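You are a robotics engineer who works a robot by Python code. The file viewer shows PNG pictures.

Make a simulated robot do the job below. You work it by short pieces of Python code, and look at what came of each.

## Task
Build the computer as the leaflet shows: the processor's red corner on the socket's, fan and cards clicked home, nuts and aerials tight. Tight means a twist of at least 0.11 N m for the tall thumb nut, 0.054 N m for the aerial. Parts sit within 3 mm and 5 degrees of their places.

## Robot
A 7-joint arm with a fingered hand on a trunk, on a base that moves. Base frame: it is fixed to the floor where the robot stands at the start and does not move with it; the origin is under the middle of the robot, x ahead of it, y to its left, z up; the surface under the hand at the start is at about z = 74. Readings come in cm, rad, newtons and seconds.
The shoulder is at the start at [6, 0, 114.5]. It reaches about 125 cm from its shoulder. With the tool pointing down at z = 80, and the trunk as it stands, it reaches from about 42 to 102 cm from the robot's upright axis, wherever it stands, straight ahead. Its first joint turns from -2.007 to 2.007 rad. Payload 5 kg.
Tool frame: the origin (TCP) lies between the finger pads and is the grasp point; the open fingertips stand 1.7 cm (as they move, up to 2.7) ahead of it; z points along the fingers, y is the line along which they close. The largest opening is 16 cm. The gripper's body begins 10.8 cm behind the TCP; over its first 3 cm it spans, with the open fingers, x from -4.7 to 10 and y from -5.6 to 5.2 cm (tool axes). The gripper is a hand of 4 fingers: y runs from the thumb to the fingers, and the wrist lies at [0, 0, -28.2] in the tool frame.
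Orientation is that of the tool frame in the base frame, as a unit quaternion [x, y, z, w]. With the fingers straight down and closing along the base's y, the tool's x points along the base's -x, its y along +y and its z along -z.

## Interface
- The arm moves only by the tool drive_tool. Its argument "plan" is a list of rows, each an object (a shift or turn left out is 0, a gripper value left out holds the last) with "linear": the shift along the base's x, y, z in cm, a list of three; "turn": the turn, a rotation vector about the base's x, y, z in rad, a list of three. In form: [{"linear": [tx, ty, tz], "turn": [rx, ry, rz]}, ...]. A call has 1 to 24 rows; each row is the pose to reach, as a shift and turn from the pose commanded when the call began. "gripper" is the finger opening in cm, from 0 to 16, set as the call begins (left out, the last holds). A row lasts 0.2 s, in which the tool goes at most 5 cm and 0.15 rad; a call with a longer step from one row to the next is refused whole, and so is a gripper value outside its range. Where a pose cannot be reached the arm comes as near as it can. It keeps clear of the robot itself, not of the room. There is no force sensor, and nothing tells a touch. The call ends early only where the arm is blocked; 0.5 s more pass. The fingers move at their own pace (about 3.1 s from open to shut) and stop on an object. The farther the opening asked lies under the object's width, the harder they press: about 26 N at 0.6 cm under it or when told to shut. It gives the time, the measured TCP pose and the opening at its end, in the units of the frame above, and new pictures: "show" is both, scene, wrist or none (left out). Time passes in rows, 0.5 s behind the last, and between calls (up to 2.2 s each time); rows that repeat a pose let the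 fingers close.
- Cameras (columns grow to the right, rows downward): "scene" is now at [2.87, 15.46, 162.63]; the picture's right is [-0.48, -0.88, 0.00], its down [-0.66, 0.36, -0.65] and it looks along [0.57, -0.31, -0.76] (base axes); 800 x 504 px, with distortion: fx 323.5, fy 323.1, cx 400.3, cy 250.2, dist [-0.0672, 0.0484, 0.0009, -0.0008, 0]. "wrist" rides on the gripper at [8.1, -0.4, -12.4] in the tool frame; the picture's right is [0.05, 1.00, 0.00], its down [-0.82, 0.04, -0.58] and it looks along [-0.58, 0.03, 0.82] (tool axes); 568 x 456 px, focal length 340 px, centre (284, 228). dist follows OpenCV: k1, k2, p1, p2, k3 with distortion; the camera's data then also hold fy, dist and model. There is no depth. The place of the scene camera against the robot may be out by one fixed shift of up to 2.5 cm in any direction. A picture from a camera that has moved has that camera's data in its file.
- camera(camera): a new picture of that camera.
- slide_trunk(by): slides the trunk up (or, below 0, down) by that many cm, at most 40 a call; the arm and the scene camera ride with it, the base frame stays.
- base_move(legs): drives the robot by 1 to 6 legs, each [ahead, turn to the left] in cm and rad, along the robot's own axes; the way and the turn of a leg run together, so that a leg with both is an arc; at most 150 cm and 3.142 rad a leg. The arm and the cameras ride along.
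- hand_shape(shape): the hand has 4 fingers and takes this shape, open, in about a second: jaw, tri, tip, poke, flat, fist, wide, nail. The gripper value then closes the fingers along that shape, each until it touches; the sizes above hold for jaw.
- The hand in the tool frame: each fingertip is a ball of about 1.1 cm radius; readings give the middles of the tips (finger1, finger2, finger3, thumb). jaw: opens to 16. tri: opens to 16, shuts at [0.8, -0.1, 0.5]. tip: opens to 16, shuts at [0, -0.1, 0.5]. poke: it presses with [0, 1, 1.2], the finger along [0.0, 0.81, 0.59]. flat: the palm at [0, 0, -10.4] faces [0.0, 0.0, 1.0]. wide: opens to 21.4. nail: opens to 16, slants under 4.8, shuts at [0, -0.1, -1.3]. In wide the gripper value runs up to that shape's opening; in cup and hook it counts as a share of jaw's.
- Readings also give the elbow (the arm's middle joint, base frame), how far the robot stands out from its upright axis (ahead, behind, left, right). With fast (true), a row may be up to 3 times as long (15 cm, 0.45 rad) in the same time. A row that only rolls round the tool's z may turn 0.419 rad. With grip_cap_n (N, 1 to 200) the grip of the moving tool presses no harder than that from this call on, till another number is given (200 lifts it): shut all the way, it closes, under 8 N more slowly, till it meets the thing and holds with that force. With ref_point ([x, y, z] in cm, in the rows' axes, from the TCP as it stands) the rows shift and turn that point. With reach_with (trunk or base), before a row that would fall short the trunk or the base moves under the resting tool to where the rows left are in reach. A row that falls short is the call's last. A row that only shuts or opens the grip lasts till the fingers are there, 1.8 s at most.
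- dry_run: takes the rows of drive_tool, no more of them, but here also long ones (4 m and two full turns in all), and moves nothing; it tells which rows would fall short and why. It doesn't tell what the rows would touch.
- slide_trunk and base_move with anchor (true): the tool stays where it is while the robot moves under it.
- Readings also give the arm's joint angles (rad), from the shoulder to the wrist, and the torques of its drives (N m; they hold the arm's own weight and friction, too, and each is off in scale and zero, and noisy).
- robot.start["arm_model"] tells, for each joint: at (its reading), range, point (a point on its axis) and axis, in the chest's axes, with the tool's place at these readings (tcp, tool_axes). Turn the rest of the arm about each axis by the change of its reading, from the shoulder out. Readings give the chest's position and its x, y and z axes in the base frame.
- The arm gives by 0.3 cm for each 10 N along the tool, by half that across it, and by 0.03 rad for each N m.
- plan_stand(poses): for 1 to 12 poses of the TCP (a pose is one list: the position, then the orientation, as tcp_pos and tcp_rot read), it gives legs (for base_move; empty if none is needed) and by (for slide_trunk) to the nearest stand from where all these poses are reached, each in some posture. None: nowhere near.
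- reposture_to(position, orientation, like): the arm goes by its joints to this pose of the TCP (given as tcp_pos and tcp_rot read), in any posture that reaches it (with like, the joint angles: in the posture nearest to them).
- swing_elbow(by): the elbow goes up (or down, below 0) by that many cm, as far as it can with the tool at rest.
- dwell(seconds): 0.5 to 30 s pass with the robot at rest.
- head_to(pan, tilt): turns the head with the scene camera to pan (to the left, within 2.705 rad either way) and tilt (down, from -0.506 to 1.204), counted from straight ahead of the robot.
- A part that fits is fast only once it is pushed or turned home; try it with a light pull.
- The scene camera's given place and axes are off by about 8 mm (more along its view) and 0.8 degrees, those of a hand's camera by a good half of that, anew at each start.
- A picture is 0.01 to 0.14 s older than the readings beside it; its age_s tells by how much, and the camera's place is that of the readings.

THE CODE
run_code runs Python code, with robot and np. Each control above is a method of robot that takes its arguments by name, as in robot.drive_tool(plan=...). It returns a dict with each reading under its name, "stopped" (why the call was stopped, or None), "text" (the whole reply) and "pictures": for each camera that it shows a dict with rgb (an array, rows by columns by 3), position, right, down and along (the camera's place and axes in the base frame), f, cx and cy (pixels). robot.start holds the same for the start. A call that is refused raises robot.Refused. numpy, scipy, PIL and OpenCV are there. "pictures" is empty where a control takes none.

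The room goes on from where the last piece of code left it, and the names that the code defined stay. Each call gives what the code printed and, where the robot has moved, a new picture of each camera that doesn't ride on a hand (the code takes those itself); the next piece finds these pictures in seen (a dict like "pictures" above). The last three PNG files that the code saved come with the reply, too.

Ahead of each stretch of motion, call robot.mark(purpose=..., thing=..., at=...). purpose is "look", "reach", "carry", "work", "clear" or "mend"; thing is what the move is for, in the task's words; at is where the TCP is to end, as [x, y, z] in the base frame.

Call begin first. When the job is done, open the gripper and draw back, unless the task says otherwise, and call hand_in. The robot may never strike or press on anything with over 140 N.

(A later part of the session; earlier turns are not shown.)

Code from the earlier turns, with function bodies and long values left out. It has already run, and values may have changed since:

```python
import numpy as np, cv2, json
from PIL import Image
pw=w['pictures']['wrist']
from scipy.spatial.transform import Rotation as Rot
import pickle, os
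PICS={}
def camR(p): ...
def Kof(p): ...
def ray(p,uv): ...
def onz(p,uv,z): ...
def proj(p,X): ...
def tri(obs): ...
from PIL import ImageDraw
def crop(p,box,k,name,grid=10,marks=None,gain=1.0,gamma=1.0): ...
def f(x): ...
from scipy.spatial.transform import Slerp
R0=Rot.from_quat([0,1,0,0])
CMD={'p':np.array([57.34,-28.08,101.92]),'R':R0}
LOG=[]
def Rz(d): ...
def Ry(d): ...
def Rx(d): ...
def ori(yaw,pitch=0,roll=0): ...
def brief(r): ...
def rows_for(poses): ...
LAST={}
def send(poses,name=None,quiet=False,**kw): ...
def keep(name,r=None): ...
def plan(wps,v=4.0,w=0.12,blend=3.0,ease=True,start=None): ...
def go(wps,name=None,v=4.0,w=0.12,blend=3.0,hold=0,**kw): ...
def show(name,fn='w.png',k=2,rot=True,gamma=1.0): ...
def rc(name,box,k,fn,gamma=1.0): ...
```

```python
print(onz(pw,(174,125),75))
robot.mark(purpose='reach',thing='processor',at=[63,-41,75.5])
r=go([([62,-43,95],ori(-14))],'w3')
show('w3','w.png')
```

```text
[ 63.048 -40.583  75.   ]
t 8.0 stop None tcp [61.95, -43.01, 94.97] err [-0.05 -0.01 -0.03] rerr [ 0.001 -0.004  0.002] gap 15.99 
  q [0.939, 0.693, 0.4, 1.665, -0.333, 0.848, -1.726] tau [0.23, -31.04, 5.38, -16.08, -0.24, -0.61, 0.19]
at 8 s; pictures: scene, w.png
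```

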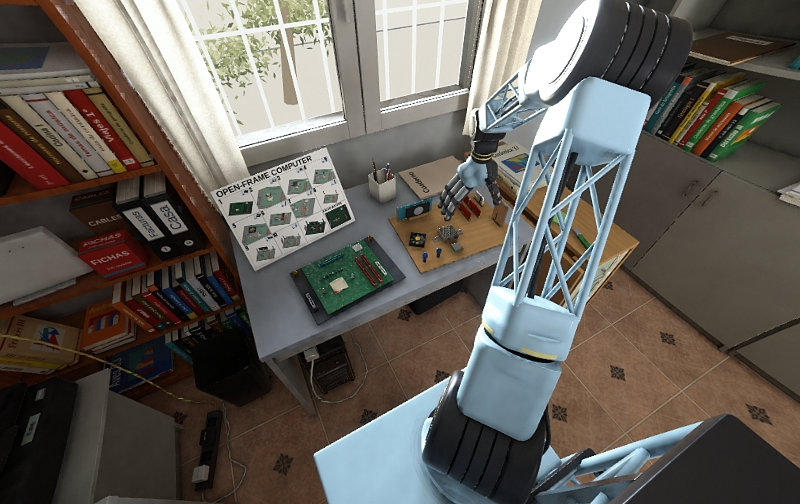

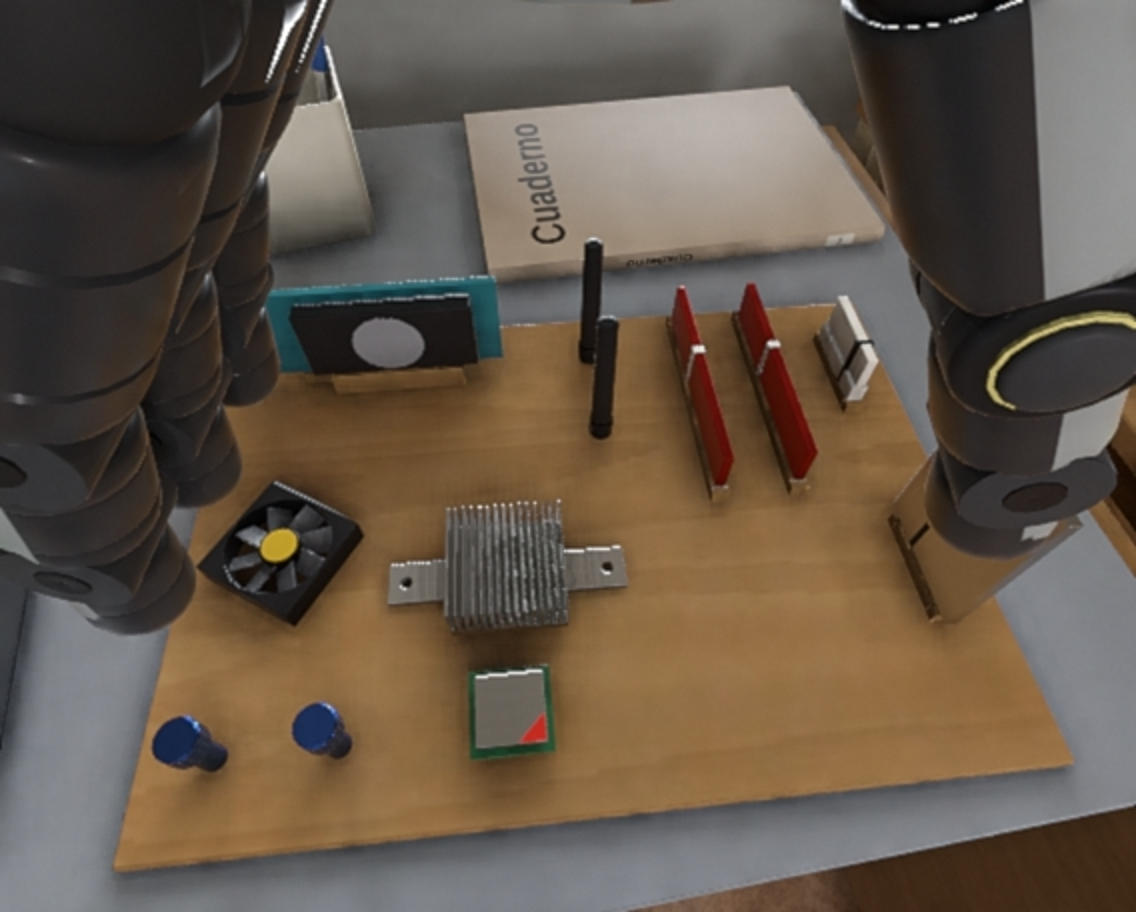

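```python
def up(name): return PICS[name]['rgb'][::-1,::-1]
def zc(name,box,k,fn=None,grid=10,gamma=0.8,marks=None,lines=None,res=Image.BICUBIC):
    x0,y0,x1,y1=[int(b) for b in box]
    src=up(name) if not name.startswith('s') else PICS[name]['rgb']
    a=((src/255.)**gamma*255).astype(np.uint8)
    im=Image.fromarray(a).crop((x0,y0,x1,y1)).resize((int((x1-x0)*k),int((y1-y0)*k)),res)
    d=ImageDraw.Draw(im)
    if grid:
        for x in range((x0//grid+1)*grid,x1,grid):
            X=(x-x0)*k; d.line([X,0,X,6],fill=(255,255,0)); d.text((X-8,7),str(x),fill=(255,255,0))
        for y in range((y0//grid+1)*grid,y1,grid):
            Y=(y-y0)*k; d.line([0,Y,6,Y],fill=(255,255,0)); d.text((8,Y-5),str(y),fill=(255,255,0))
    if marks is not None:
        for u,v in marks:
            X=(u-x0)*k;Y=(v-y0)*k
            d.line([X-4,Y,X+4,Y],fill=(255,0,255));d.line([X,Y-4,X,Y+4],fill=(255,0,255))
    if lines is not None:
        for j,L in enumerate(lines):
            d.line([((u-x0)*k,(v-y0)*k) for u,v in L],fill=[(255,0,255),(0,255,255),(255,255,0),(0,255,0)][j%4])
    if fn: im.save(fn)
    return im
zc('w3',(180,230,330,400),7,'a.png')
zc('w0',(330,230,450,370),8,'b.png')
zc('w3',(280,110,550,320),5,'c.png')
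for n in ['w0','w1','w2','w3']:
    p=PICS[n];Rt=Rot.from_quat(p['q']).as_matrix();print(Rt.T@(p['position']-p['tcp']),Rot.from_matrix(Rt.T@camR(p)).as_rotvec(),p['tips'].ravel())
```

```text
[  8.035  -0.32  -12.446] [-0.489 -0.463  1.467] [ 3.03  8.94  0.57 -0.05  9.01  0.66 -3.02  8.96  0.69  0.01 -9.24  0.36]
[  8.041  -0.414 -12.5  ] [-0.494 -0.467  1.466] [ 2.98  8.96  0.64 -0.09  9.02  0.55 -3.04  9.03  0.53  0.01 -9.24  0.36]
[  7.891  -0.476 -12.462] [-0.491 -0.465  1.466] [ 2.98  8.96  0.64 -0.09  9.02  0.55 -3.04  9.03  0.53  0.01 -9.24  0.36]
[  8.052  -0.252 -12.541] [-0.49  -0.467  1.47 ] [ 2.98  8.96  0.64 -0.09  9.02  0.55 -3.04  9.03  0.53  0.01 -9.24  0.36]
at 8 s; pictures: a.png, b.png, c.png
```

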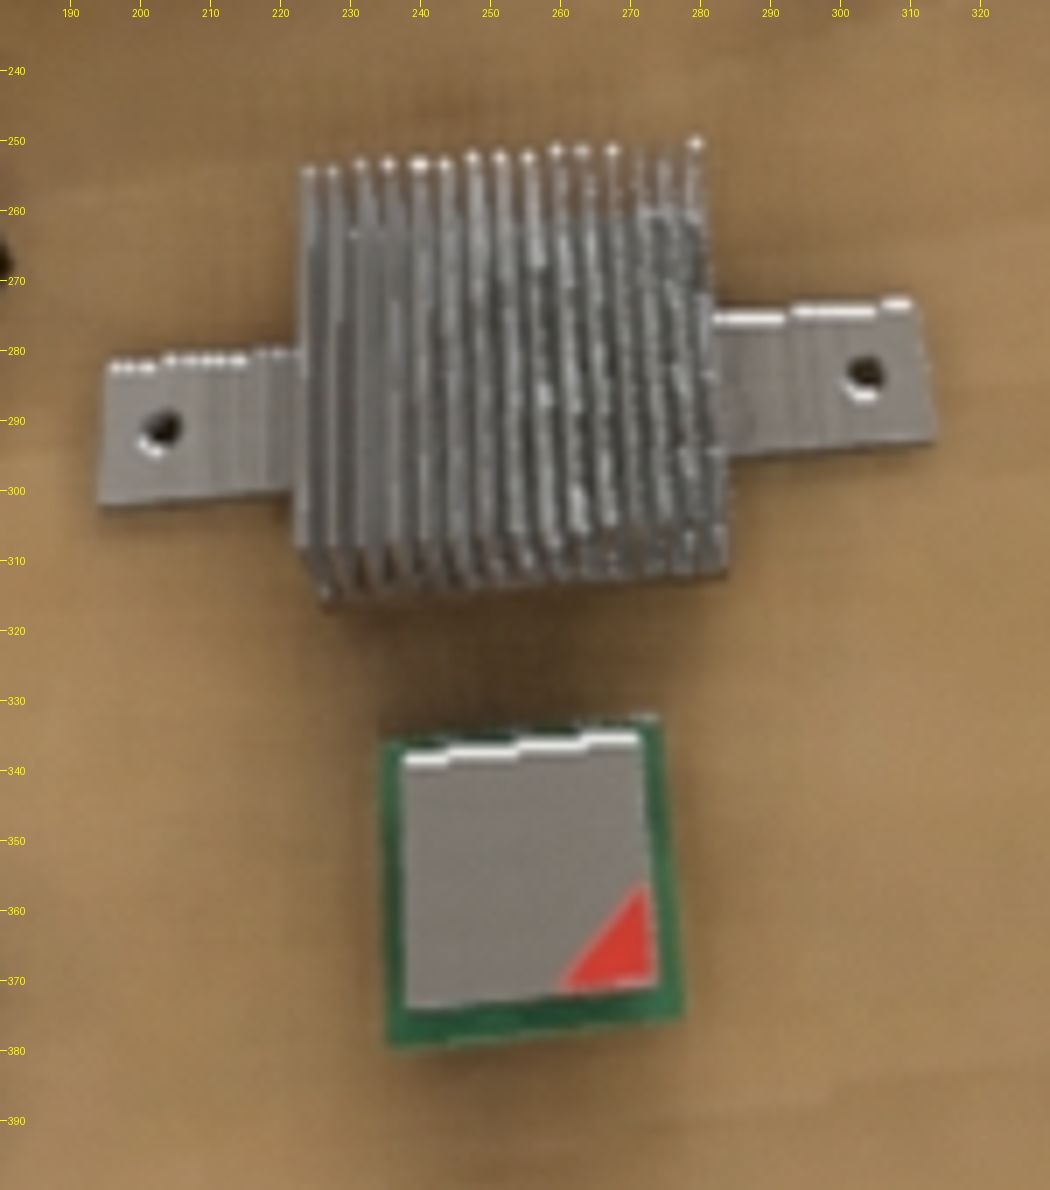

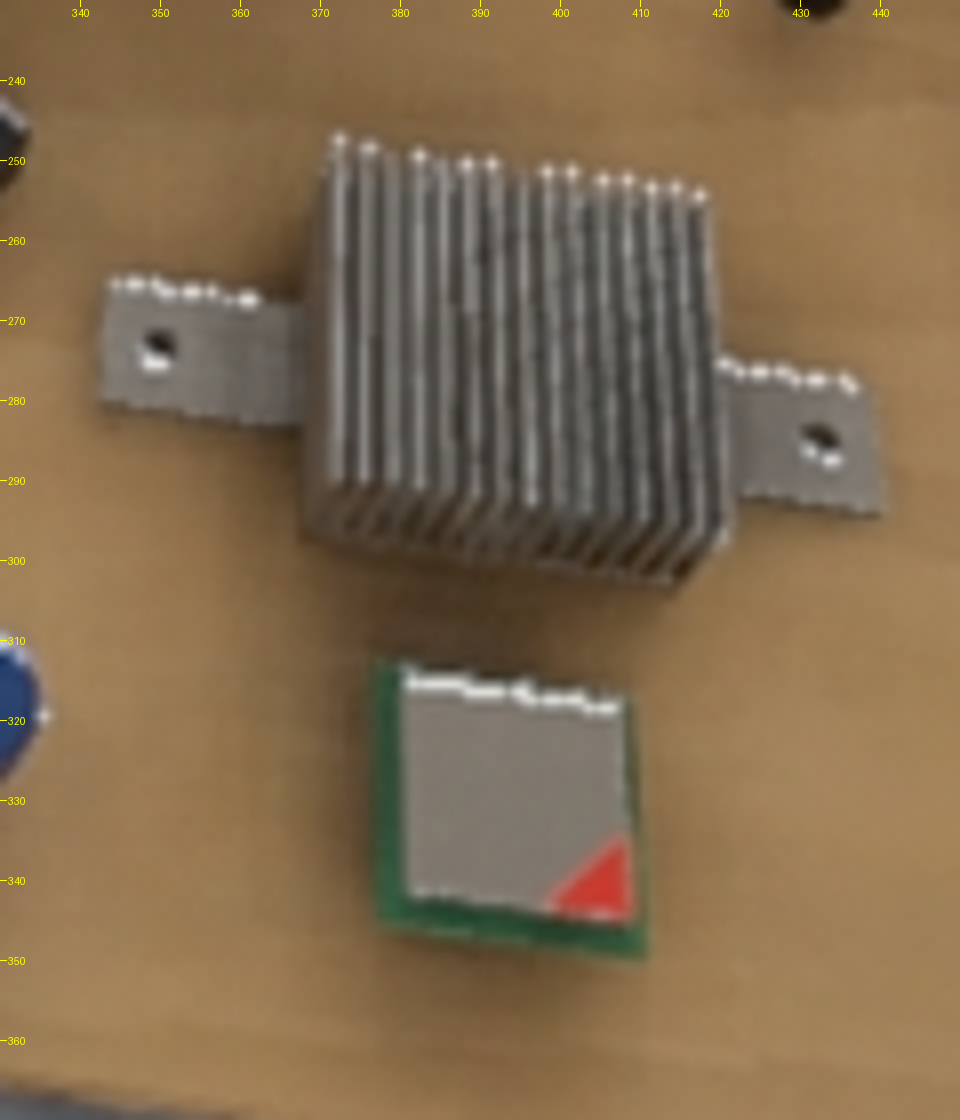

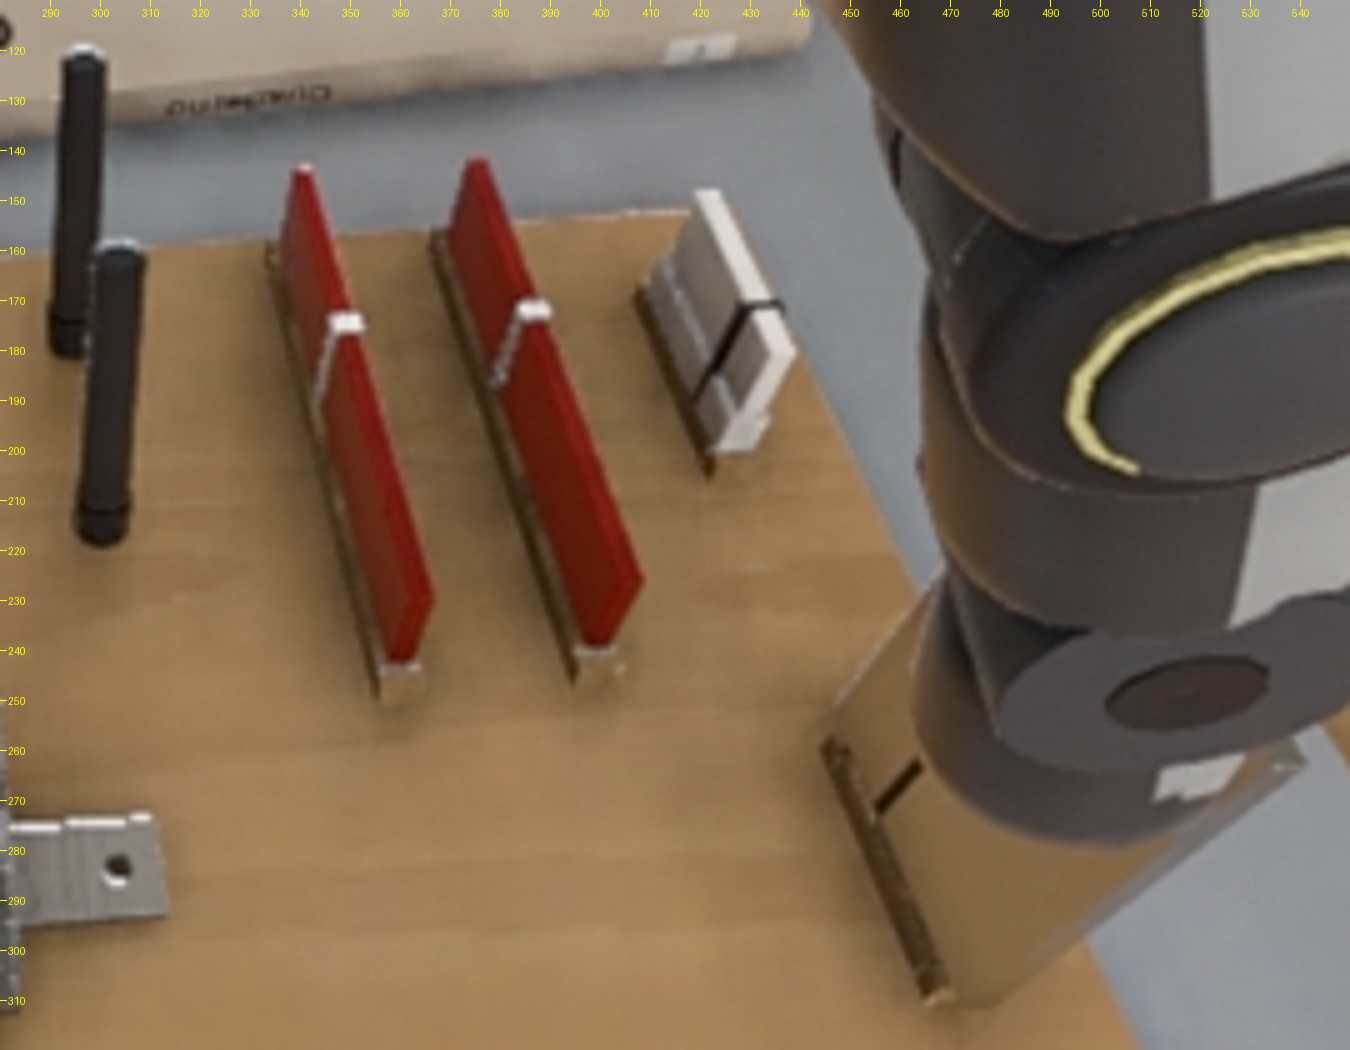

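```python
zc('w0',(140,120,420,380),4.5,'a.png')
zc('w3',(50,120,330,440),4,'b.png')
zc('w0',(20,170,230,370),6,'c.png')
```

```text
at 8 s; pictures: a.png, b.png, c.png
```

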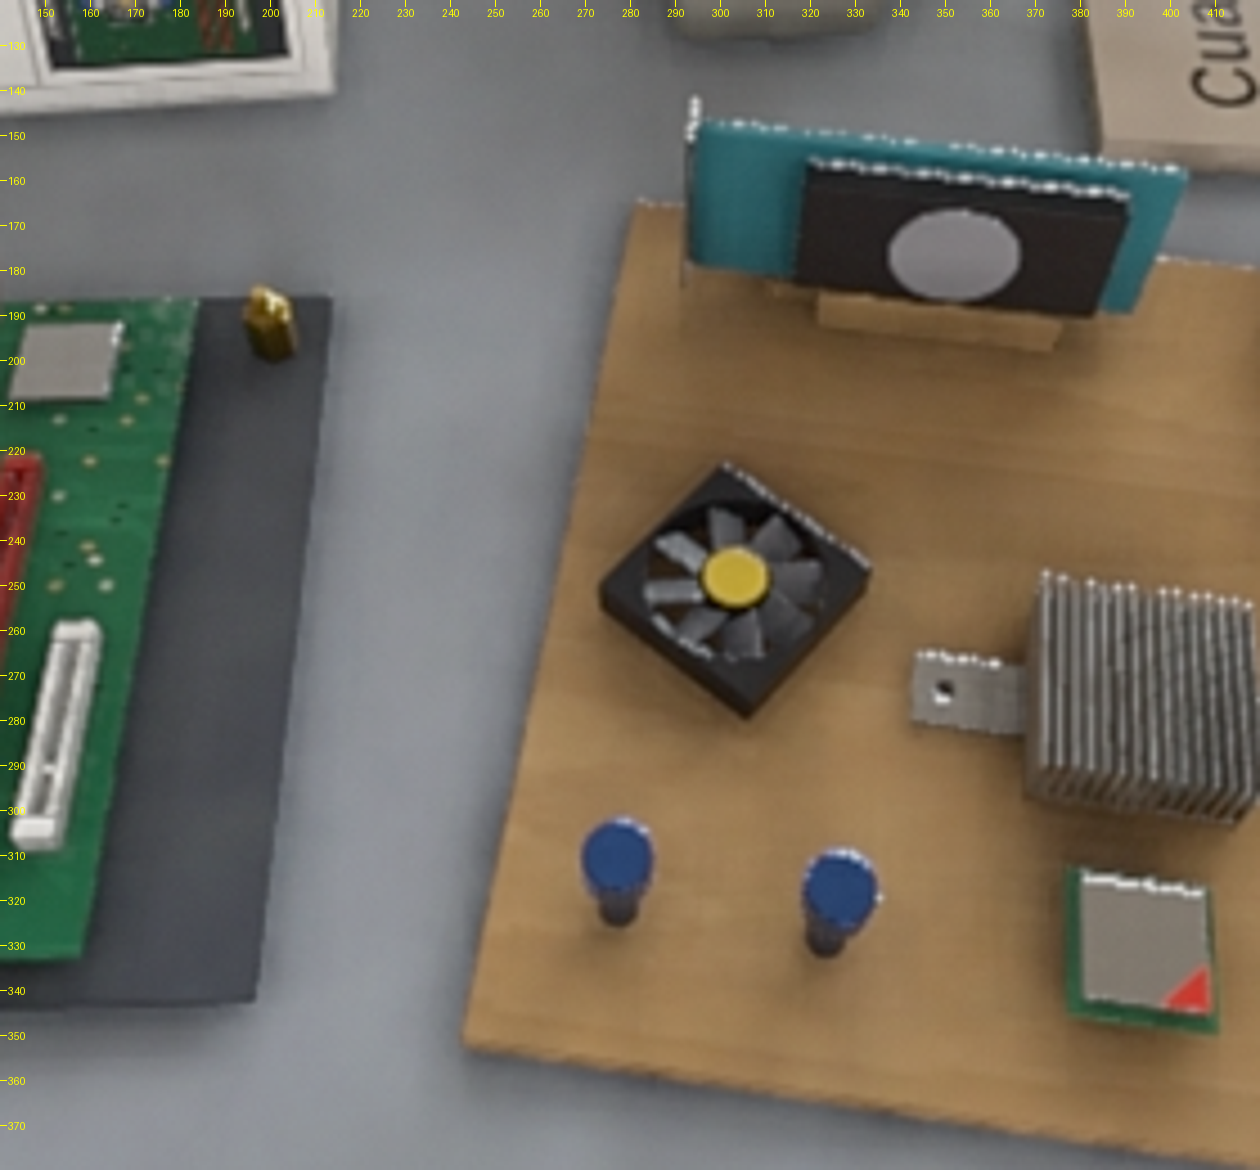

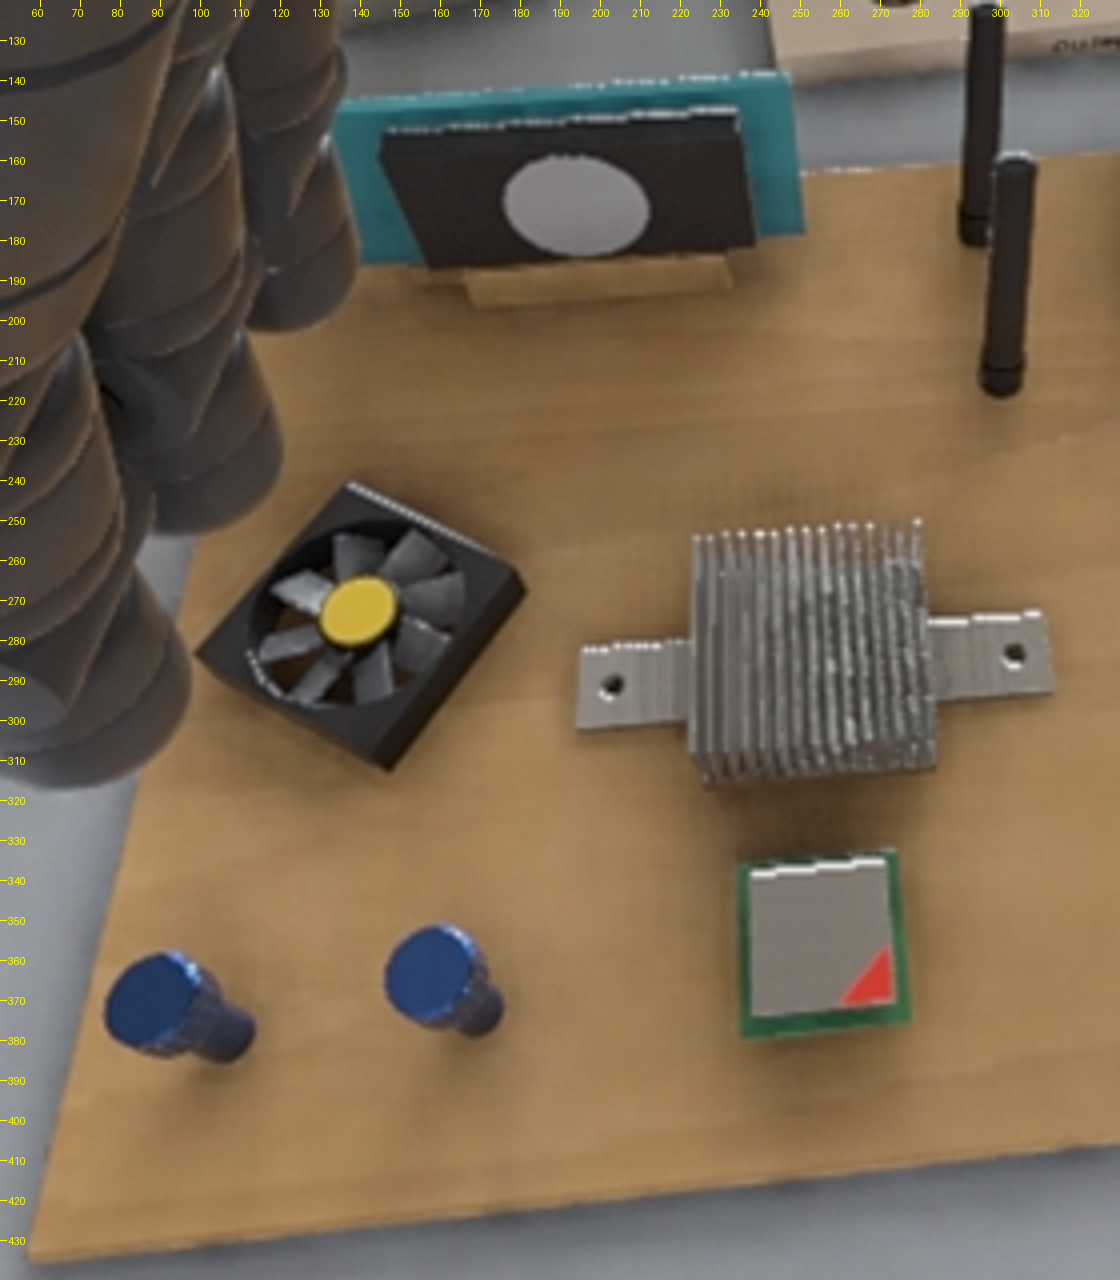

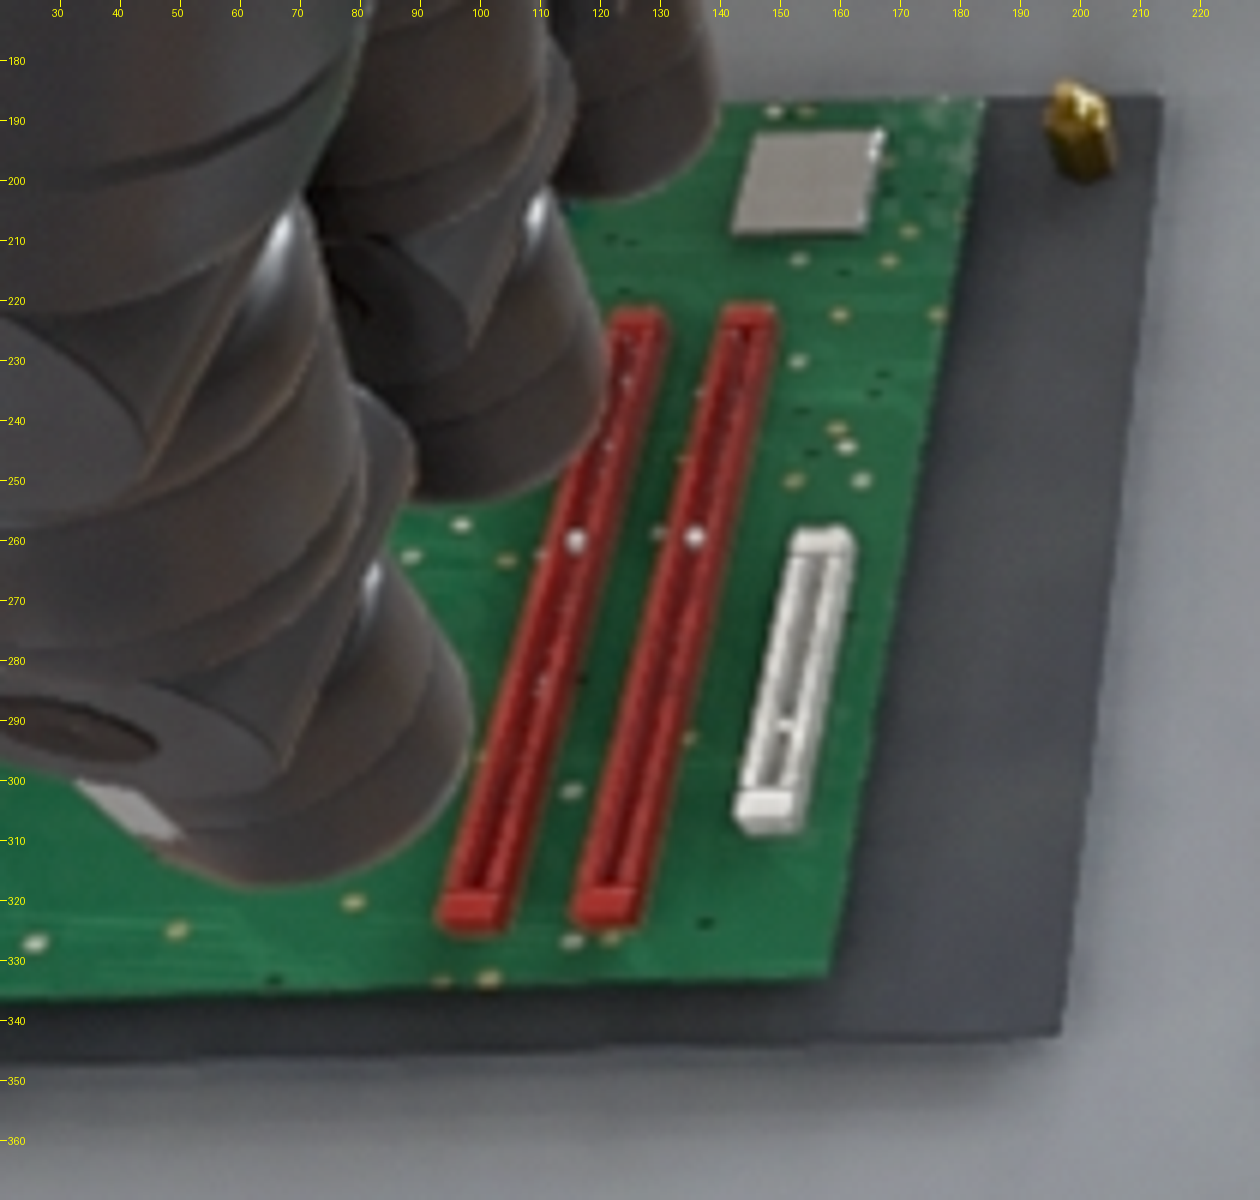

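```python
from scipy import ndimage as ndi
from scipy.sparse import lil_matrix
AM=robot.start['arm_model']
FLIP=np.diag([-1.,-1,1])
def nominal():
    ts=[];rs=[]
    for n,p in PICS.items():
        if n.startswith('s'): continue
        Rt=Rot.from_quat(p['q']).as_matrix();ts.append(Rt.T@(p['position']-p['tcp']));rs.append(Rt.T@camR(p)@FLIP)
    return np.mean(ts,0),Rot.from_matrix(np.array(rs)).mean()
NOM=list(nominal())
CAL={'t':NOM[0].copy(),'R':NOM[1],'f':340.1}
POSE={}
def prior(n):
    p=PICS[n];R1=Rot.from_quat(p['q']);R2=Rot.from_matrix(camR(p)@FLIP)*NOM[1].inv()
    R=Rot.concatenate([R1,R2]).mean(); t=(p['tcp']+(p['position']-R.apply(NOM[0])))/2
    return t,R
def tool(n): return POSE.get(n) or prior(n)
def cam(n):
    t,R=tool(n); return t+R.apply(CAL['t']),(R*CAL['R']).as_matrix()
def P(n,X):
    o,R=cam(n);c=(np.atleast_2d(X)-o)@R; return c[:,:2]/c[:,2:]*CAL['f']+[284,228]
def RAY(n,uv):
    o,R=cam(n);v=R@np.array([(uv[0]-284)/CAL['f'],(uv[1]-228)/CAL['f'],1]);return o,v/np.linalg.norm(v)
def Z(n,uv,z):
    o,v=RAY(n,uv);return o+v*(z-o[2])/v[2]
def TRI(obs):
    A=np.zeros((3,3));b=np.zeros(3)
    for n,uv in obs.items():
        o,v=RAY(n,uv);M=np.eye(3)-np.outer(v,v);A+=M;b+=M@o
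    X=np.linalg.solve(A,b);return X,np.array([np.linalg.norm(P(n,X)[0]-uv) for n,uv in obs.items()])
def PT(X):  # tool-frame point -> pixel
    c=(np.atleast_2d(X)-CAL['t'])@CAL['R'].as_matrix(); return c[:,:2]/c[:,2:]*CAL['f']+[284,228]
def ZT(uv,val,ax=2): # pixel -> tool-frame point on plane
    v=CAL['R'].apply([(uv[0]-284)/CAL['f'],(uv[1]-228)/CAL['f'],1]);return CAL['t']+v*(val-CAL['t'][ax])/v[ax]
OBS={
'holeL':{'w3':(203.0,291.8),'w0':(349.75,273.6)},'holeR':{'w3':(303.6,284.0),'w0':(432.5,285.4)},
'redc':{'w3':(273.4,370.6),'w0':(409.1,345.0)},'lidBL':{'w3':(237.7,374.1),'w0':(380.9,342.0)},
'redt':{'w3':(272.3,356.1),'w0':(408.2,334.3)},'redl':{'w3':(259.7,371.9),'w0':(398.2,343.6)},
'finTL':{'w3':(224.1,254.4),'w0':(372.4,247.5)},'finTR':{'w3':(279.4,250.4),'w0':(417.4,254.4)},
'earBL':{'w3':(193.9,302.0),'w0':(342.4,280.1)},'earBR':{'w3':(313.7,292.9),'w0':(440.7,294.4)},
'hub':{'w3':(139.6,272.6),'w0':(303.3,248.1)},'gfan':{'w3':(194.1,171.3),'w0':(352.1,176.6)},
'nutA':{'w3':(87.5,370.3),'w0':(277.2,310.3)},'nutB':{'w3':(157.7,363.3),'w0':(326.6,317.4)},
'gTR':{'w3':(247.3,138.3),'w0':(403.5,157.8)},'gBR':{'w3':(251.3,178.3),'w0':(392.5,189.5)},
'trayBL':{'w3':(56.8,433.5),'w0':(242.6,351.0)},
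'fanT':{'w3':(137.3,240.5),'w0':(301.2,222.7)},'fanL':{'w3':(98.7,283.0),'w0':(273.2,250.7)},
'frameBR':{'w0':(196.8,342.3),'w1':(473.5,423.0)},'pcbBR':{'w0':(157.8,332.5),'w1':(429.0,408.0)},
'keyA':{'w0':(116.0,259.9),'w1':(348.0,304.2)},'keyB':{'w0':(135.8,259.4),'w1':(372.7,304.6)},
}
for k,o in OBS.items(): print(k,*TRI(o))
def dots(n):
    a=up(n).astype(float); r,g,b=a[...,0],a[...,1],a[...,2]
    bg=np.stack([ndi.median_filter(a[...,i],15) for i in range(3)],-1)
    green=(bg[...,1]>bg[...,0]*1.45)&(bg[...,1]>bg[...,2]*1.15)&(bg[...,1]>35)
    lum=a@[.3,.59,.11]; d=ndi.gaussian_filter(lum-bg@[.3,.59,.11],0.6)
    lab,N=ndi.label((d>16)&green);out=[]
    for i,sl in enumerate(ndi.find_objects(lab)):
        m=lab[sl]==i+1
        if m.sum()<3 or m.sum()>120 or max(m.shape)>16 or d[sl][m].max()<24: continue
        y0,y1,x0,x1=sl[0].start-2,sl[0].stop+2,sl[1].start-2,sl[1].stop+2
        if y0<0 or x0<0 or y1>456 or x1>568: continue
        ring=a[y0:y1,x0:x1].copy(); mm=ndi.binary_dilation(lab[y0:y1,x0:x1]==i+1,iterations=2)
        e=ring[~mm]
        if len(e)==0 or np.mean((e[:,1]>e[:,0]*1.25))<0.9: continue
        w=np.clip(d[sl]-10,0,None)*m;yy,xx=np.mgrid[sl]
        out.append(((w*xx).sum()/w.sum()+.5,(w*yy).sum()/w.sum()+.5))
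    return np.array(out)
DOT={n:dots(n) for n in ['w0','w1']};print({n:len(d) for n,d in DOT.items()})
zc('w1',(150,195,440,415),4,'a.png',marks=DOT['w1'])
```

```text
holeL [ 70.498 -35.947  74.822] [0.071 0.057]
holeR [ 69.409 -46.428  74.706] [0.067 0.056]
redc [ 61.208 -41.762  76.102] [0.531 0.425]
lidBL [ 61.472 -38.683  76.024] [0.281 0.221]
redt [ 62.449 -41.883  76.006] [0.396 0.319]
redl [ 61.32  -40.577  76.089] [0.348 0.277]
finTL [ 73.283 -38.7    76.963] [0.284 0.229]
finTR [ 72.785 -44.486  76.65 ] [0.187 0.154]
earBL [ 69.563 -34.959  74.744] [0.053 0.042]
earBR [ 68.245 -47.244  74.633] [0.06 0.05]
hub [ 73.36  -29.789  75.993] [0.102 0.08 ]
gfan [ 84.006 -36.454  78.894] [0.21  0.172]
nutA [ 63.581 -26.976  78.396] [0.373 0.271]
nutB [ 63.142 -32.458  78.118] [0.509 0.382]
gTR [ 85.178 -43.13   81.725] [0.17  0.142]
gBR [ 84.508 -43.028  75.915] [0.012 0.01 ]
trayBL [ 60.139 -23.133  74.321] [0.081 0.058]
fanT [ 77.378 -29.411  76.189] [0.135 0.107]
fanL [ 72.782 -25.825  76.097] [0.688 0.529]
frameBR [ 60.619 -17.702  74.496] [1.572 2.056]
pcbBR [ 61.127 -13.378  75.785] [1.517 1.959]
keyA [69.711 -5.959 76.677] [1.682 2.072]
keyB [69.937 -8.466 76.699] [1.416 1.751]
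{'w0': 18, 'w1': 64}
at 8 s; pictures: a.png
```

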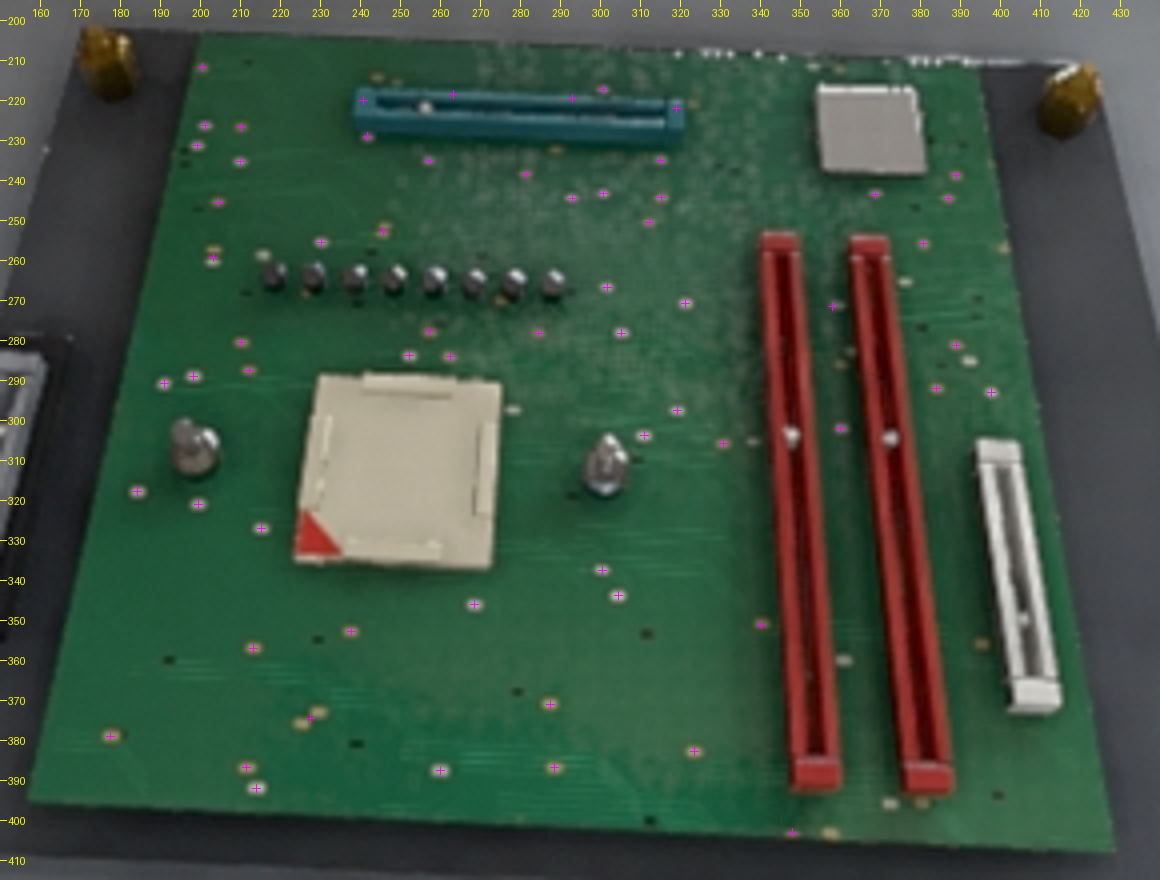

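```python
ZB=[75.8]
BD={}  # board dots: id -> {pic:uv}
def bd_pos(k): return np.mean([Z(n,uv,ZB[0]) for n,uv in BD[k].items()],0) if k not in PTS else PTS[k]
PTS={}
for i,uv in enumerate(DOT['w1']): BD[f'd{i}']={'w1':tuple(uv)}
def add_dots(n,tol=0.35,search=0.6,new=True,verbose=True):
    D=dots(n);DOT[n]=D
    for k in BD: BD[k].pop(n,None)
    for k in [k for k in BD if not BD[k]]: BD.pop(k)
    if len(D)==0: return
    ks=list(BD);X=np.array([bd_pos(k) for k in ks])[:,:2];Y=np.array([Z(n,uv,ZB[0]) for uv in D])[:,:2]
    dd=(X[None]-Y[:,None]).reshape(-1,2);c=dd[np.linalg.norm(dd,axis=1)<search]
    if len(c)==0: print('no dots');return
    off=c[np.argmax([(np.linalg.norm(c-x,axis=1)<0.12).sum() for x in c])]
    off=c[np.linalg.norm(c-off,axis=1)<0.15].mean(0);m=0
    for uv,y in zip(D,Y):
        e=np.linalg.norm(X-y-off,axis=1);j=e.argmin()
        if e[j]<0.2: BD[ks[j]][n]=tuple(uv);m+=1
        elif new and e[j]>0.5: BD[f'd_{n}_{len(BD)}']={n:tuple(uv)}
    if verbose: print(n,'dots',len(D),'matched',m,'off',off)
add_dots('w0')
# leaflet features via plane warp
def rect(n,O,U,V,W,H,s):
    gx,gy=np.meshgrid((np.arange(int(W*s))+.5)/s,(np.arange(int(H*s))+.5)/s)
    X=O+gx[...,None]*U+gy[...,None]*V;uv=P(n,X.reshape(-1,3)).reshape(*gx.shape,2).astype(np.float32)-.5
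    return cv2.remap(np.ascontiguousarray(up(n)),uv[...,0],uv[...,1],cv2.INTER_CUBIC)
LR,e=TRI({'w0':(214.5,140.5),'w1':(402.3,154.8),'w2':(527.3,400.5)});print(LR,e)
U=np.array([np.sin(.161),-np.cos(.161),0]);V=-(np.array([np.cos(.161),np.sin(.161),0])*.5+[0,0,.866])
O=LR-U*42-V*29.7
A={n:cv2.cvtColor(rect(n,O,U,V,42,29.7,12),cv2.COLOR_RGB2GRAY) for n in ['w0','w1','w2']}
cs=cv2.goodFeaturesToTrack(A['w2'],120,0.05,18).reshape(-1,2).astype(int);cnt=0
for x,y in cs:
    if x<26 or y<26 or x>478 or y>330: continue
    T=cv2.GaussianBlur(A['w2'],(0,0),1.2)[y-12:y+13,x-12:x+13];o={'w2':tuple(P('w2',O+U*(x+.5)/12+V*(y+.5)/12)[0])}
    for n in ['w0','w1']:
        m=cv2.matchTemplate(A[n][y-24:y+25,x-24:x+25],T,cv2.TM_CCOEFF_NORMED);j,i=np.unravel_index(m.argmax(),m.shape)
        if m.max()>0.9 and 0<i<24 and 0<j<24:
            dx=(m[j,i-1]-m[j,i+1])/(2*(m[j,i-1]-2*m[j,i]+m[j,i+1]));dy=(m[j-1,i]-m[j+1,i])/(2*(m[j-1,i]-2*m[j,i]+m[j+1,i]))
            o[n]=tuple(P(n,O+U*(x+.5+i-12+dx)/12+V*(y+.5+j-12+dy)/12)[0])
    if len(o)>1: OBS[f'leaf{cnt}']=o;cnt+=1
print(cnt)
def BA(verbose=True,fitf=True):
    NOM[:]=nominal()
    obs={k:o for k,o in OBS.items() if len(o)>1};bd={k:o for k,o in BD.items() if len(o)>1}
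    names=sorted({n for o in list(obs.values())+list(bd.values()) for n in o});ni={n:i for i,n in enumerate(names)}
    pr=[prior(n) for n in names];pt=np.array([p[0] for p in pr]);pR=Rot.concatenate([p[1] for p in pr])
    ks=list(obs)+list(bd);X0=np.array([TRI(obs[k])[0] for k in obs]+[bd_pos(k) for k in bd]);nb=len(obs)
    I=[];J=[];UV=[];Wt=[]
    for j,k in enumerate(ks):
        for n,uv in (obs.get(k) or bd[k]).items(): I.append(ni[n]);J.append(j);UV.append(uv);Wt.append(1/0.25 if j>=nb else 1/0.45)
    I=np.array(I);J=np.array(J);UV=np.array(UV);Wt=np.array(Wt);N=len(names)
    def un(x):
        d=x[8:8+6*N].reshape(N,6);return NOM[0]+x[:3],NOM[1]*Rot.from_rotvec(x[3:6]),340.1+x[6],x[7],pt+d[:,:3],Rot.from_rotvec(d[:,3:])*pR,x[8+6*N:].reshape(-1,3),d
    def rp(x):
        t,R,f,zb,T,RR,X,d=un(x);o=T+RR.apply(t);M=(RR*R).as_matrix()
        c=np.einsum('ni,nij->nj',X[J]-o[I],M[I]);return c[:,:2]/c[:,2:]*f+[284,228]-UV
    def fun(x):
        t,R,f,zb,T,RR,X,d=un(x);e=rp(x)*Wt[:,None];s=np.linalg.norm(e,axis=1,keepdims=True)+1e-9
        e=e*np.sqrt(4*np.log1p(s*s/4))/s
        return np.r_[e.ravel(),x[:3]/0.3,x[3:6]/0.007,x[6]/(0.3 if fitf else 0.001),(d/[.04,.04,.04,.0017,.0017,.0017]).ravel(),(X[nb:,2]-zb)/0.005]
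    x0=np.r_[CAL['t']-NOM[0],(NOM[1].inv()*CAL['R']).as_rotvec(),CAL['f']-340.1,ZB[0],np.zeros(6*N),X0.ravel()]
    for n in names:
        if n in POSE: x0[8+6*ni[n]:14+6*ni[n]]=np.r_[POSE[n][0]-pt[ni[n]],(POSE[n][1]*pR[ni[n]].inv()).as_rotvec()]
    m=len(I);S=lil_matrix((2*m+7+6*N+len(bd),len(x0)),dtype=int)
    for q in range(m):
        S[2*q:2*q+2,:7]=1;S[2*q:2*q+2,8+6*I[q]:14+6*I[q]]=1;S[2*q:2*q+2,8+6*N+3*J[q]:11+6*N+3*J[q]]=1
    for q in range(7): S[2*m+q,q]=1
    for q in range(6*N): S[2*m+7+q,8+q]=1
    for q in range(len(bd)): S[2*m+7+6*N+q,7]=1;S[2*m+7+6*N+q,8+6*N+3*(nb+q)+2]=1
    from scipy.optimize._numdiff import approx_derivative,group_columns
    S=S.tocsr();G=group_columns(S);x=x0;lam=1e-6;c=(fun(x)**2).sum()
    for it in range(25):
        Jm=approx_derivative(fun,x,method='2-point',abs_step=1e-6,sparsity=(S,G));H=(Jm.T@Jm).toarray();g=Jm.T@fun(x)
        while lam<1e3:
            dx=-np.linalg.solve(H+lam*np.diag(np.diag(H)),g);c2=(fun(x+dx)**2).sum()
            if c2<c: break
            lam*=10
        if c2>=c: break
        x=x+dx;done=c-c2<0.01;c=c2;lam=max(lam/10,1e-9)
        if done: break
    t,R,f,zb,T,RR,X,d=un(x);CAL.update(t=t,R=R,f=f);ZB[0]=zb
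    for n in names: POSE[n]=(T[ni[n]],RR[ni[n]])
    for j,k in enumerate(ks): PTS[k]=X[j]
    sd=np.sqrt(np.diag(np.linalg.inv(H)));e=np.linalg.norm(rp(x),axis=1)
    if verbose:
        print('mount',t,'d',x[:3],'sd',sd[:3],'rot',np.round(x[3:6],4),'sd',np.round(sd[3:6],4),'f',round(f,2),'zb',round(zb,3),round(sd[7],3),'med px',np.median(e).round(2),'n',m)
        print('pose corr rms',np.round(np.sqrt((d**2).mean(0)),4))
        bad=[(ks[J[q]],names[I[q]],round(e[q],1)) for q in range(m) if e[q]>1.2 and J[q]<nb];print('bad',bad[:15])
BA()
for k in OBS:
    if not k.startswith('leaf'): print(k,PTS[k])
```

```text
w0 dots 18 matched 13 off [-0.406 -0.166]
[ 95.37  -13.874  74.422] [1.874 1.159 3.026]
54
mount [  8.153  -0.282 -12.386] d [0.148 0.083 0.101] sd [0.158 0.24  0.201] rot [-0.01  -0.001 -0.009] sd [0.003 0.002 0.002] f 340.1 zb 75.646 0.229 med px 0.06 n 189
pose corr rms [0.007 0.007 0.004 0.001 0.001 0.001]
bad []
holeL [ 69.791 -35.855  74.926]
holeR [ 68.734 -46.199  74.974]
redc [ 60.656 -41.67   76.294]
lidBL [ 60.915 -38.624  76.195]
redt [ 61.882 -41.779  76.2  ]
redl [ 60.763 -40.498  76.272]
finTL [ 72.573 -38.55   77.036]
finTR [ 72.087 -44.259  76.826]
earBL [ 68.867 -34.885  74.846]
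earBR [ 67.589 -47.01   74.926]
hub [ 72.608 -29.733  76.   ]
gfan [ 83.193 -36.246  78.823]
nutA [ 62.947 -26.994  78.418]
nutB [ 62.54  -32.437  78.182]
gTR [ 84.403 -42.825  81.654]
gBR [ 83.629 -42.74   75.971]
trayBL [ 59.475 -23.219  74.399]
fanT [ 76.578 -29.331  76.158]
fanL [ 72.051 -25.805  76.089]
frameBR [ 60.138 -17.782  74.283]
pcbBR [ 60.634 -13.444  75.529]
keyA [69.193 -5.936 76.274]
keyB [69.437 -8.447 76.326]
at 8 s; pictures: none, as the robot has not moved
```

```python
for k,o in {'gBL':{'w3':(235.0,379.4),'w0':(377.3,345.1)},'gBRc':{'w3':(278.0,375.6),'w0':(411.0,350.0)},'gTL':{'w3':(234.3,335.7),'w0':(376.5,312.1)}}.items(): print(k,*TRI(o))
for uv in [(235.0,379.4),(278.0,375.6),(274.4,332.1),(234.3,335.7)]: print(Z('w3',uv,75.7))
zc('w1',(180,275,320,350),10,'a.png',gamma=1.6)
zc('w3',(225,322,290,392),14,'b.png',gamma=0.6)
PICS['s3']=seen['scene']
zc('s3',(425,215,480,265),18,'c.png',gamma=0.7)
```

```text
gBL [ 60.641 -38.306  75.76 ] [0.176 0.138]
gBRc [ 60.305 -42.004  75.712] [0.242 0.194]
gTL [ 64.484 -38.614  75.665] [0.249 0.197]
[ 60.668 -38.297  75.7  ]
[ 60.288 -42.009  75.7  ]
[ 64.099 -42.34   75.7  ]
[ 64.449 -38.622  75.7  ]
at 8 s; pictures: a.png, b.png, c.png
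```

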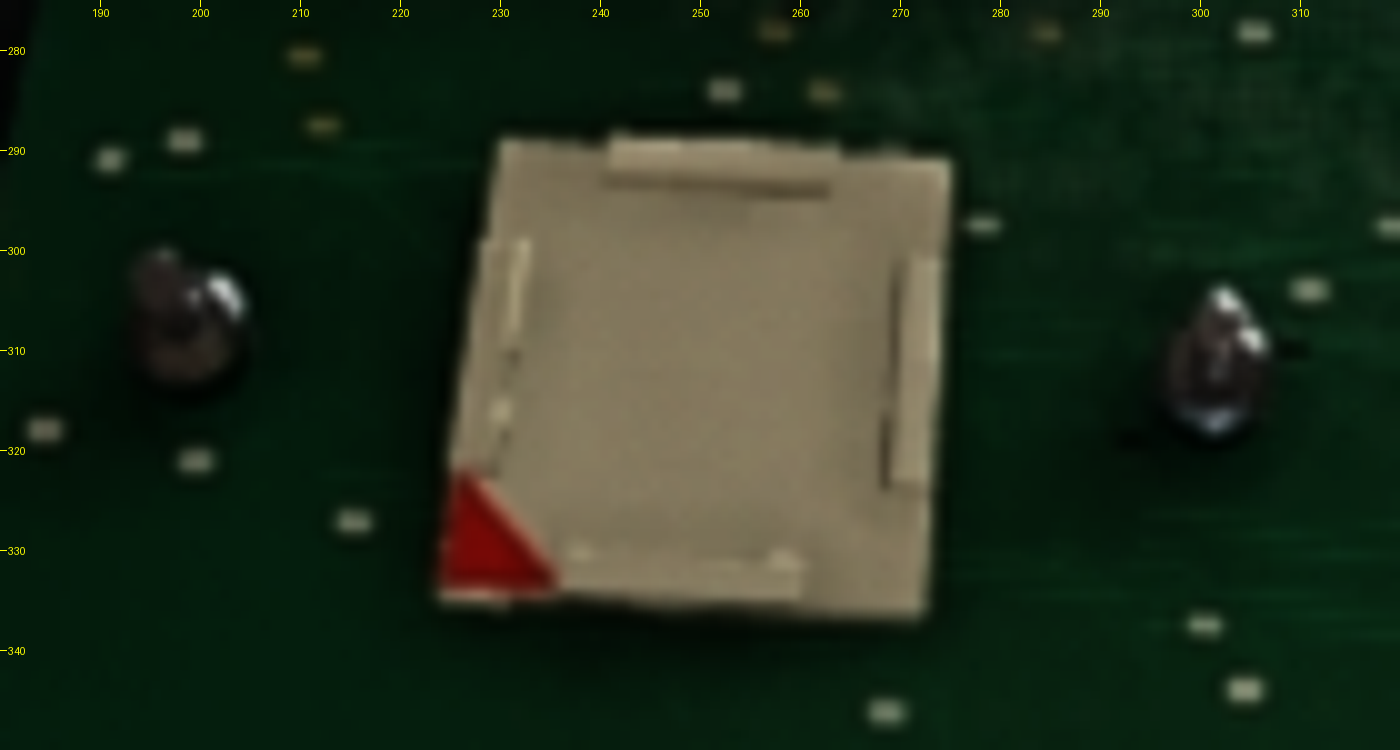

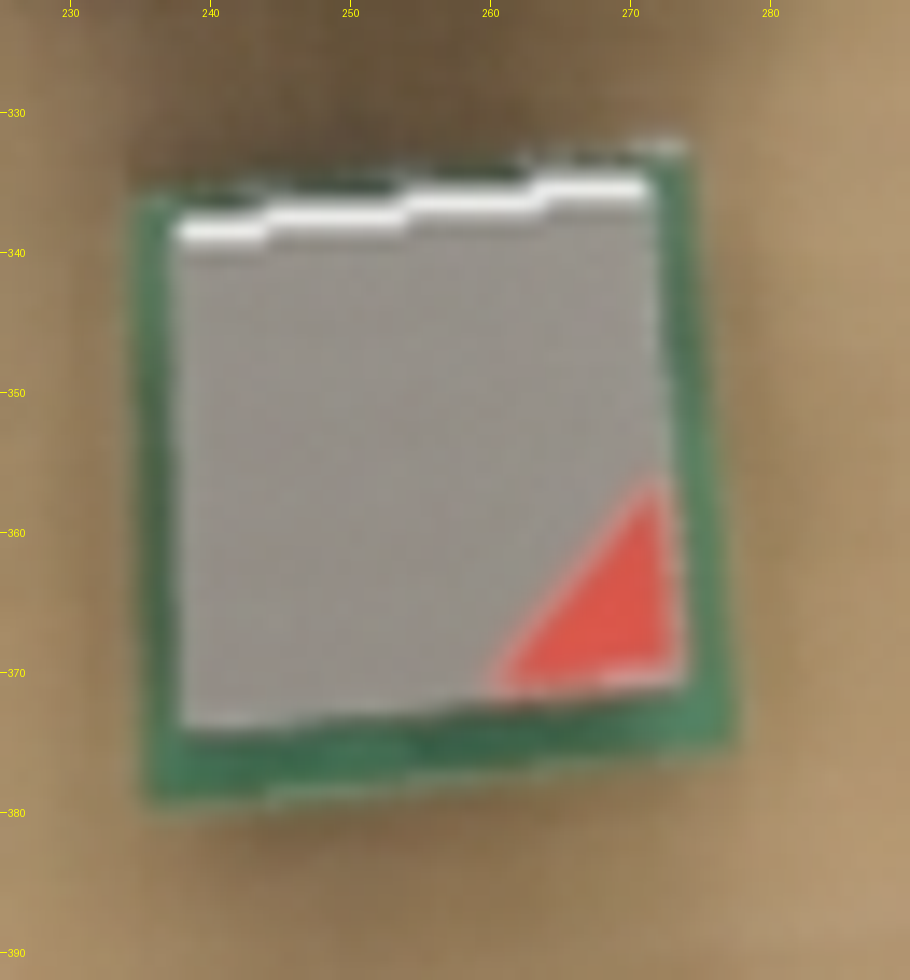

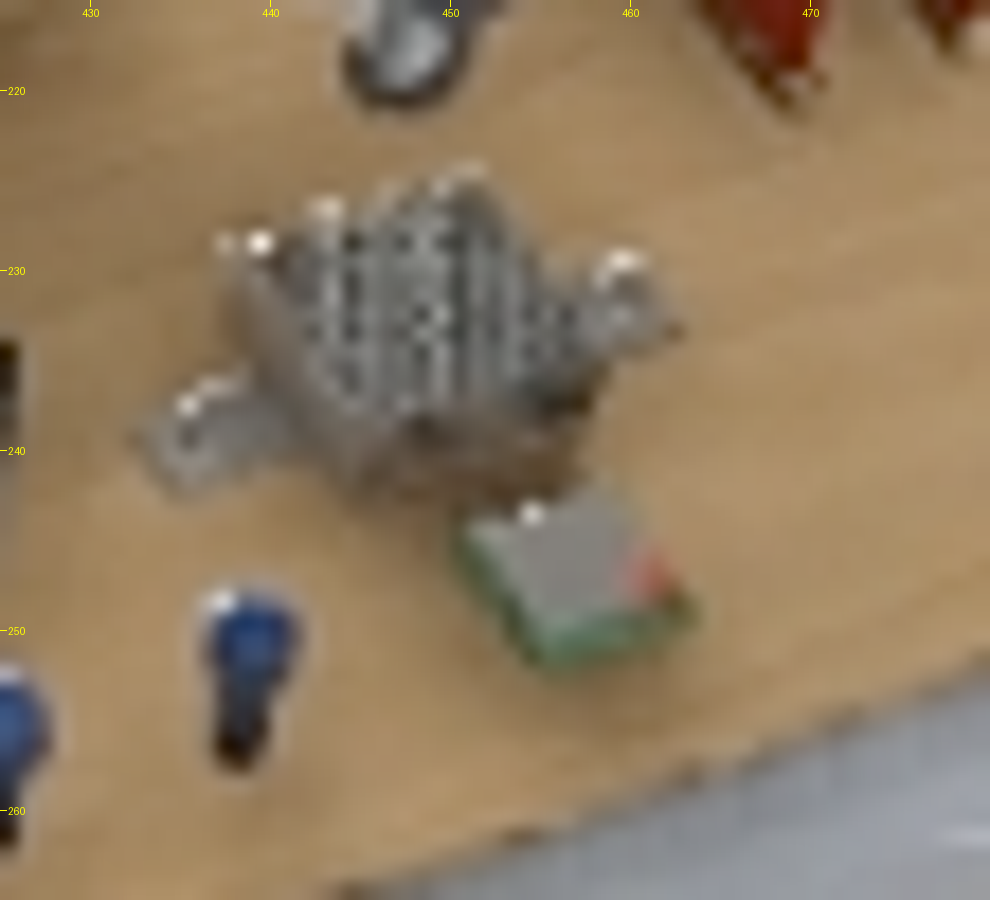

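```python
r=robot.hand_shape(shape='nail');print(r['text'])
LAST.update(r);keep('w3n',r);show('w3n')
```

```text
t: 8.9
tcp_pos: [61.95, -43.0, 94.98]
tcp_rot: [0.121, 0.993, 0.001, 0.002]
finger_gap: 15.99
shape: nail
fingertips: [[2.98, 12.45, -1.4], [-0.09, 9.02, 0.55], [-3.0, 12.41, -1.55], [0.04, -9.26, 0.41]]
joint angles: [0.937, 0.691, 0.398, 1.667, -0.335, 0.848, -1.724]
joint torques: [0.42, -30.87, 5.73, -16.2, -0.16, -0.53, 0.18]
elbow: [28.14, -27.0, 150.53]
trunk travel left (down, up): [-50.0, 49.0]
robot x, y, heading: [-0.03, 0.14, 0.003]
stands out: [69.3, 31.0, 35.0, 53.8]
chest position: [0.11, 0.04, 114.46]
chest axes: [[1.0, 0.0, -0.0001], [0.0, 1.0, 0.0001], [0.0001, -0.0001, 1.0]]
head pan, tilt: [-0.501, 0.859]
at 9 s; pictures: scene, w.png
```

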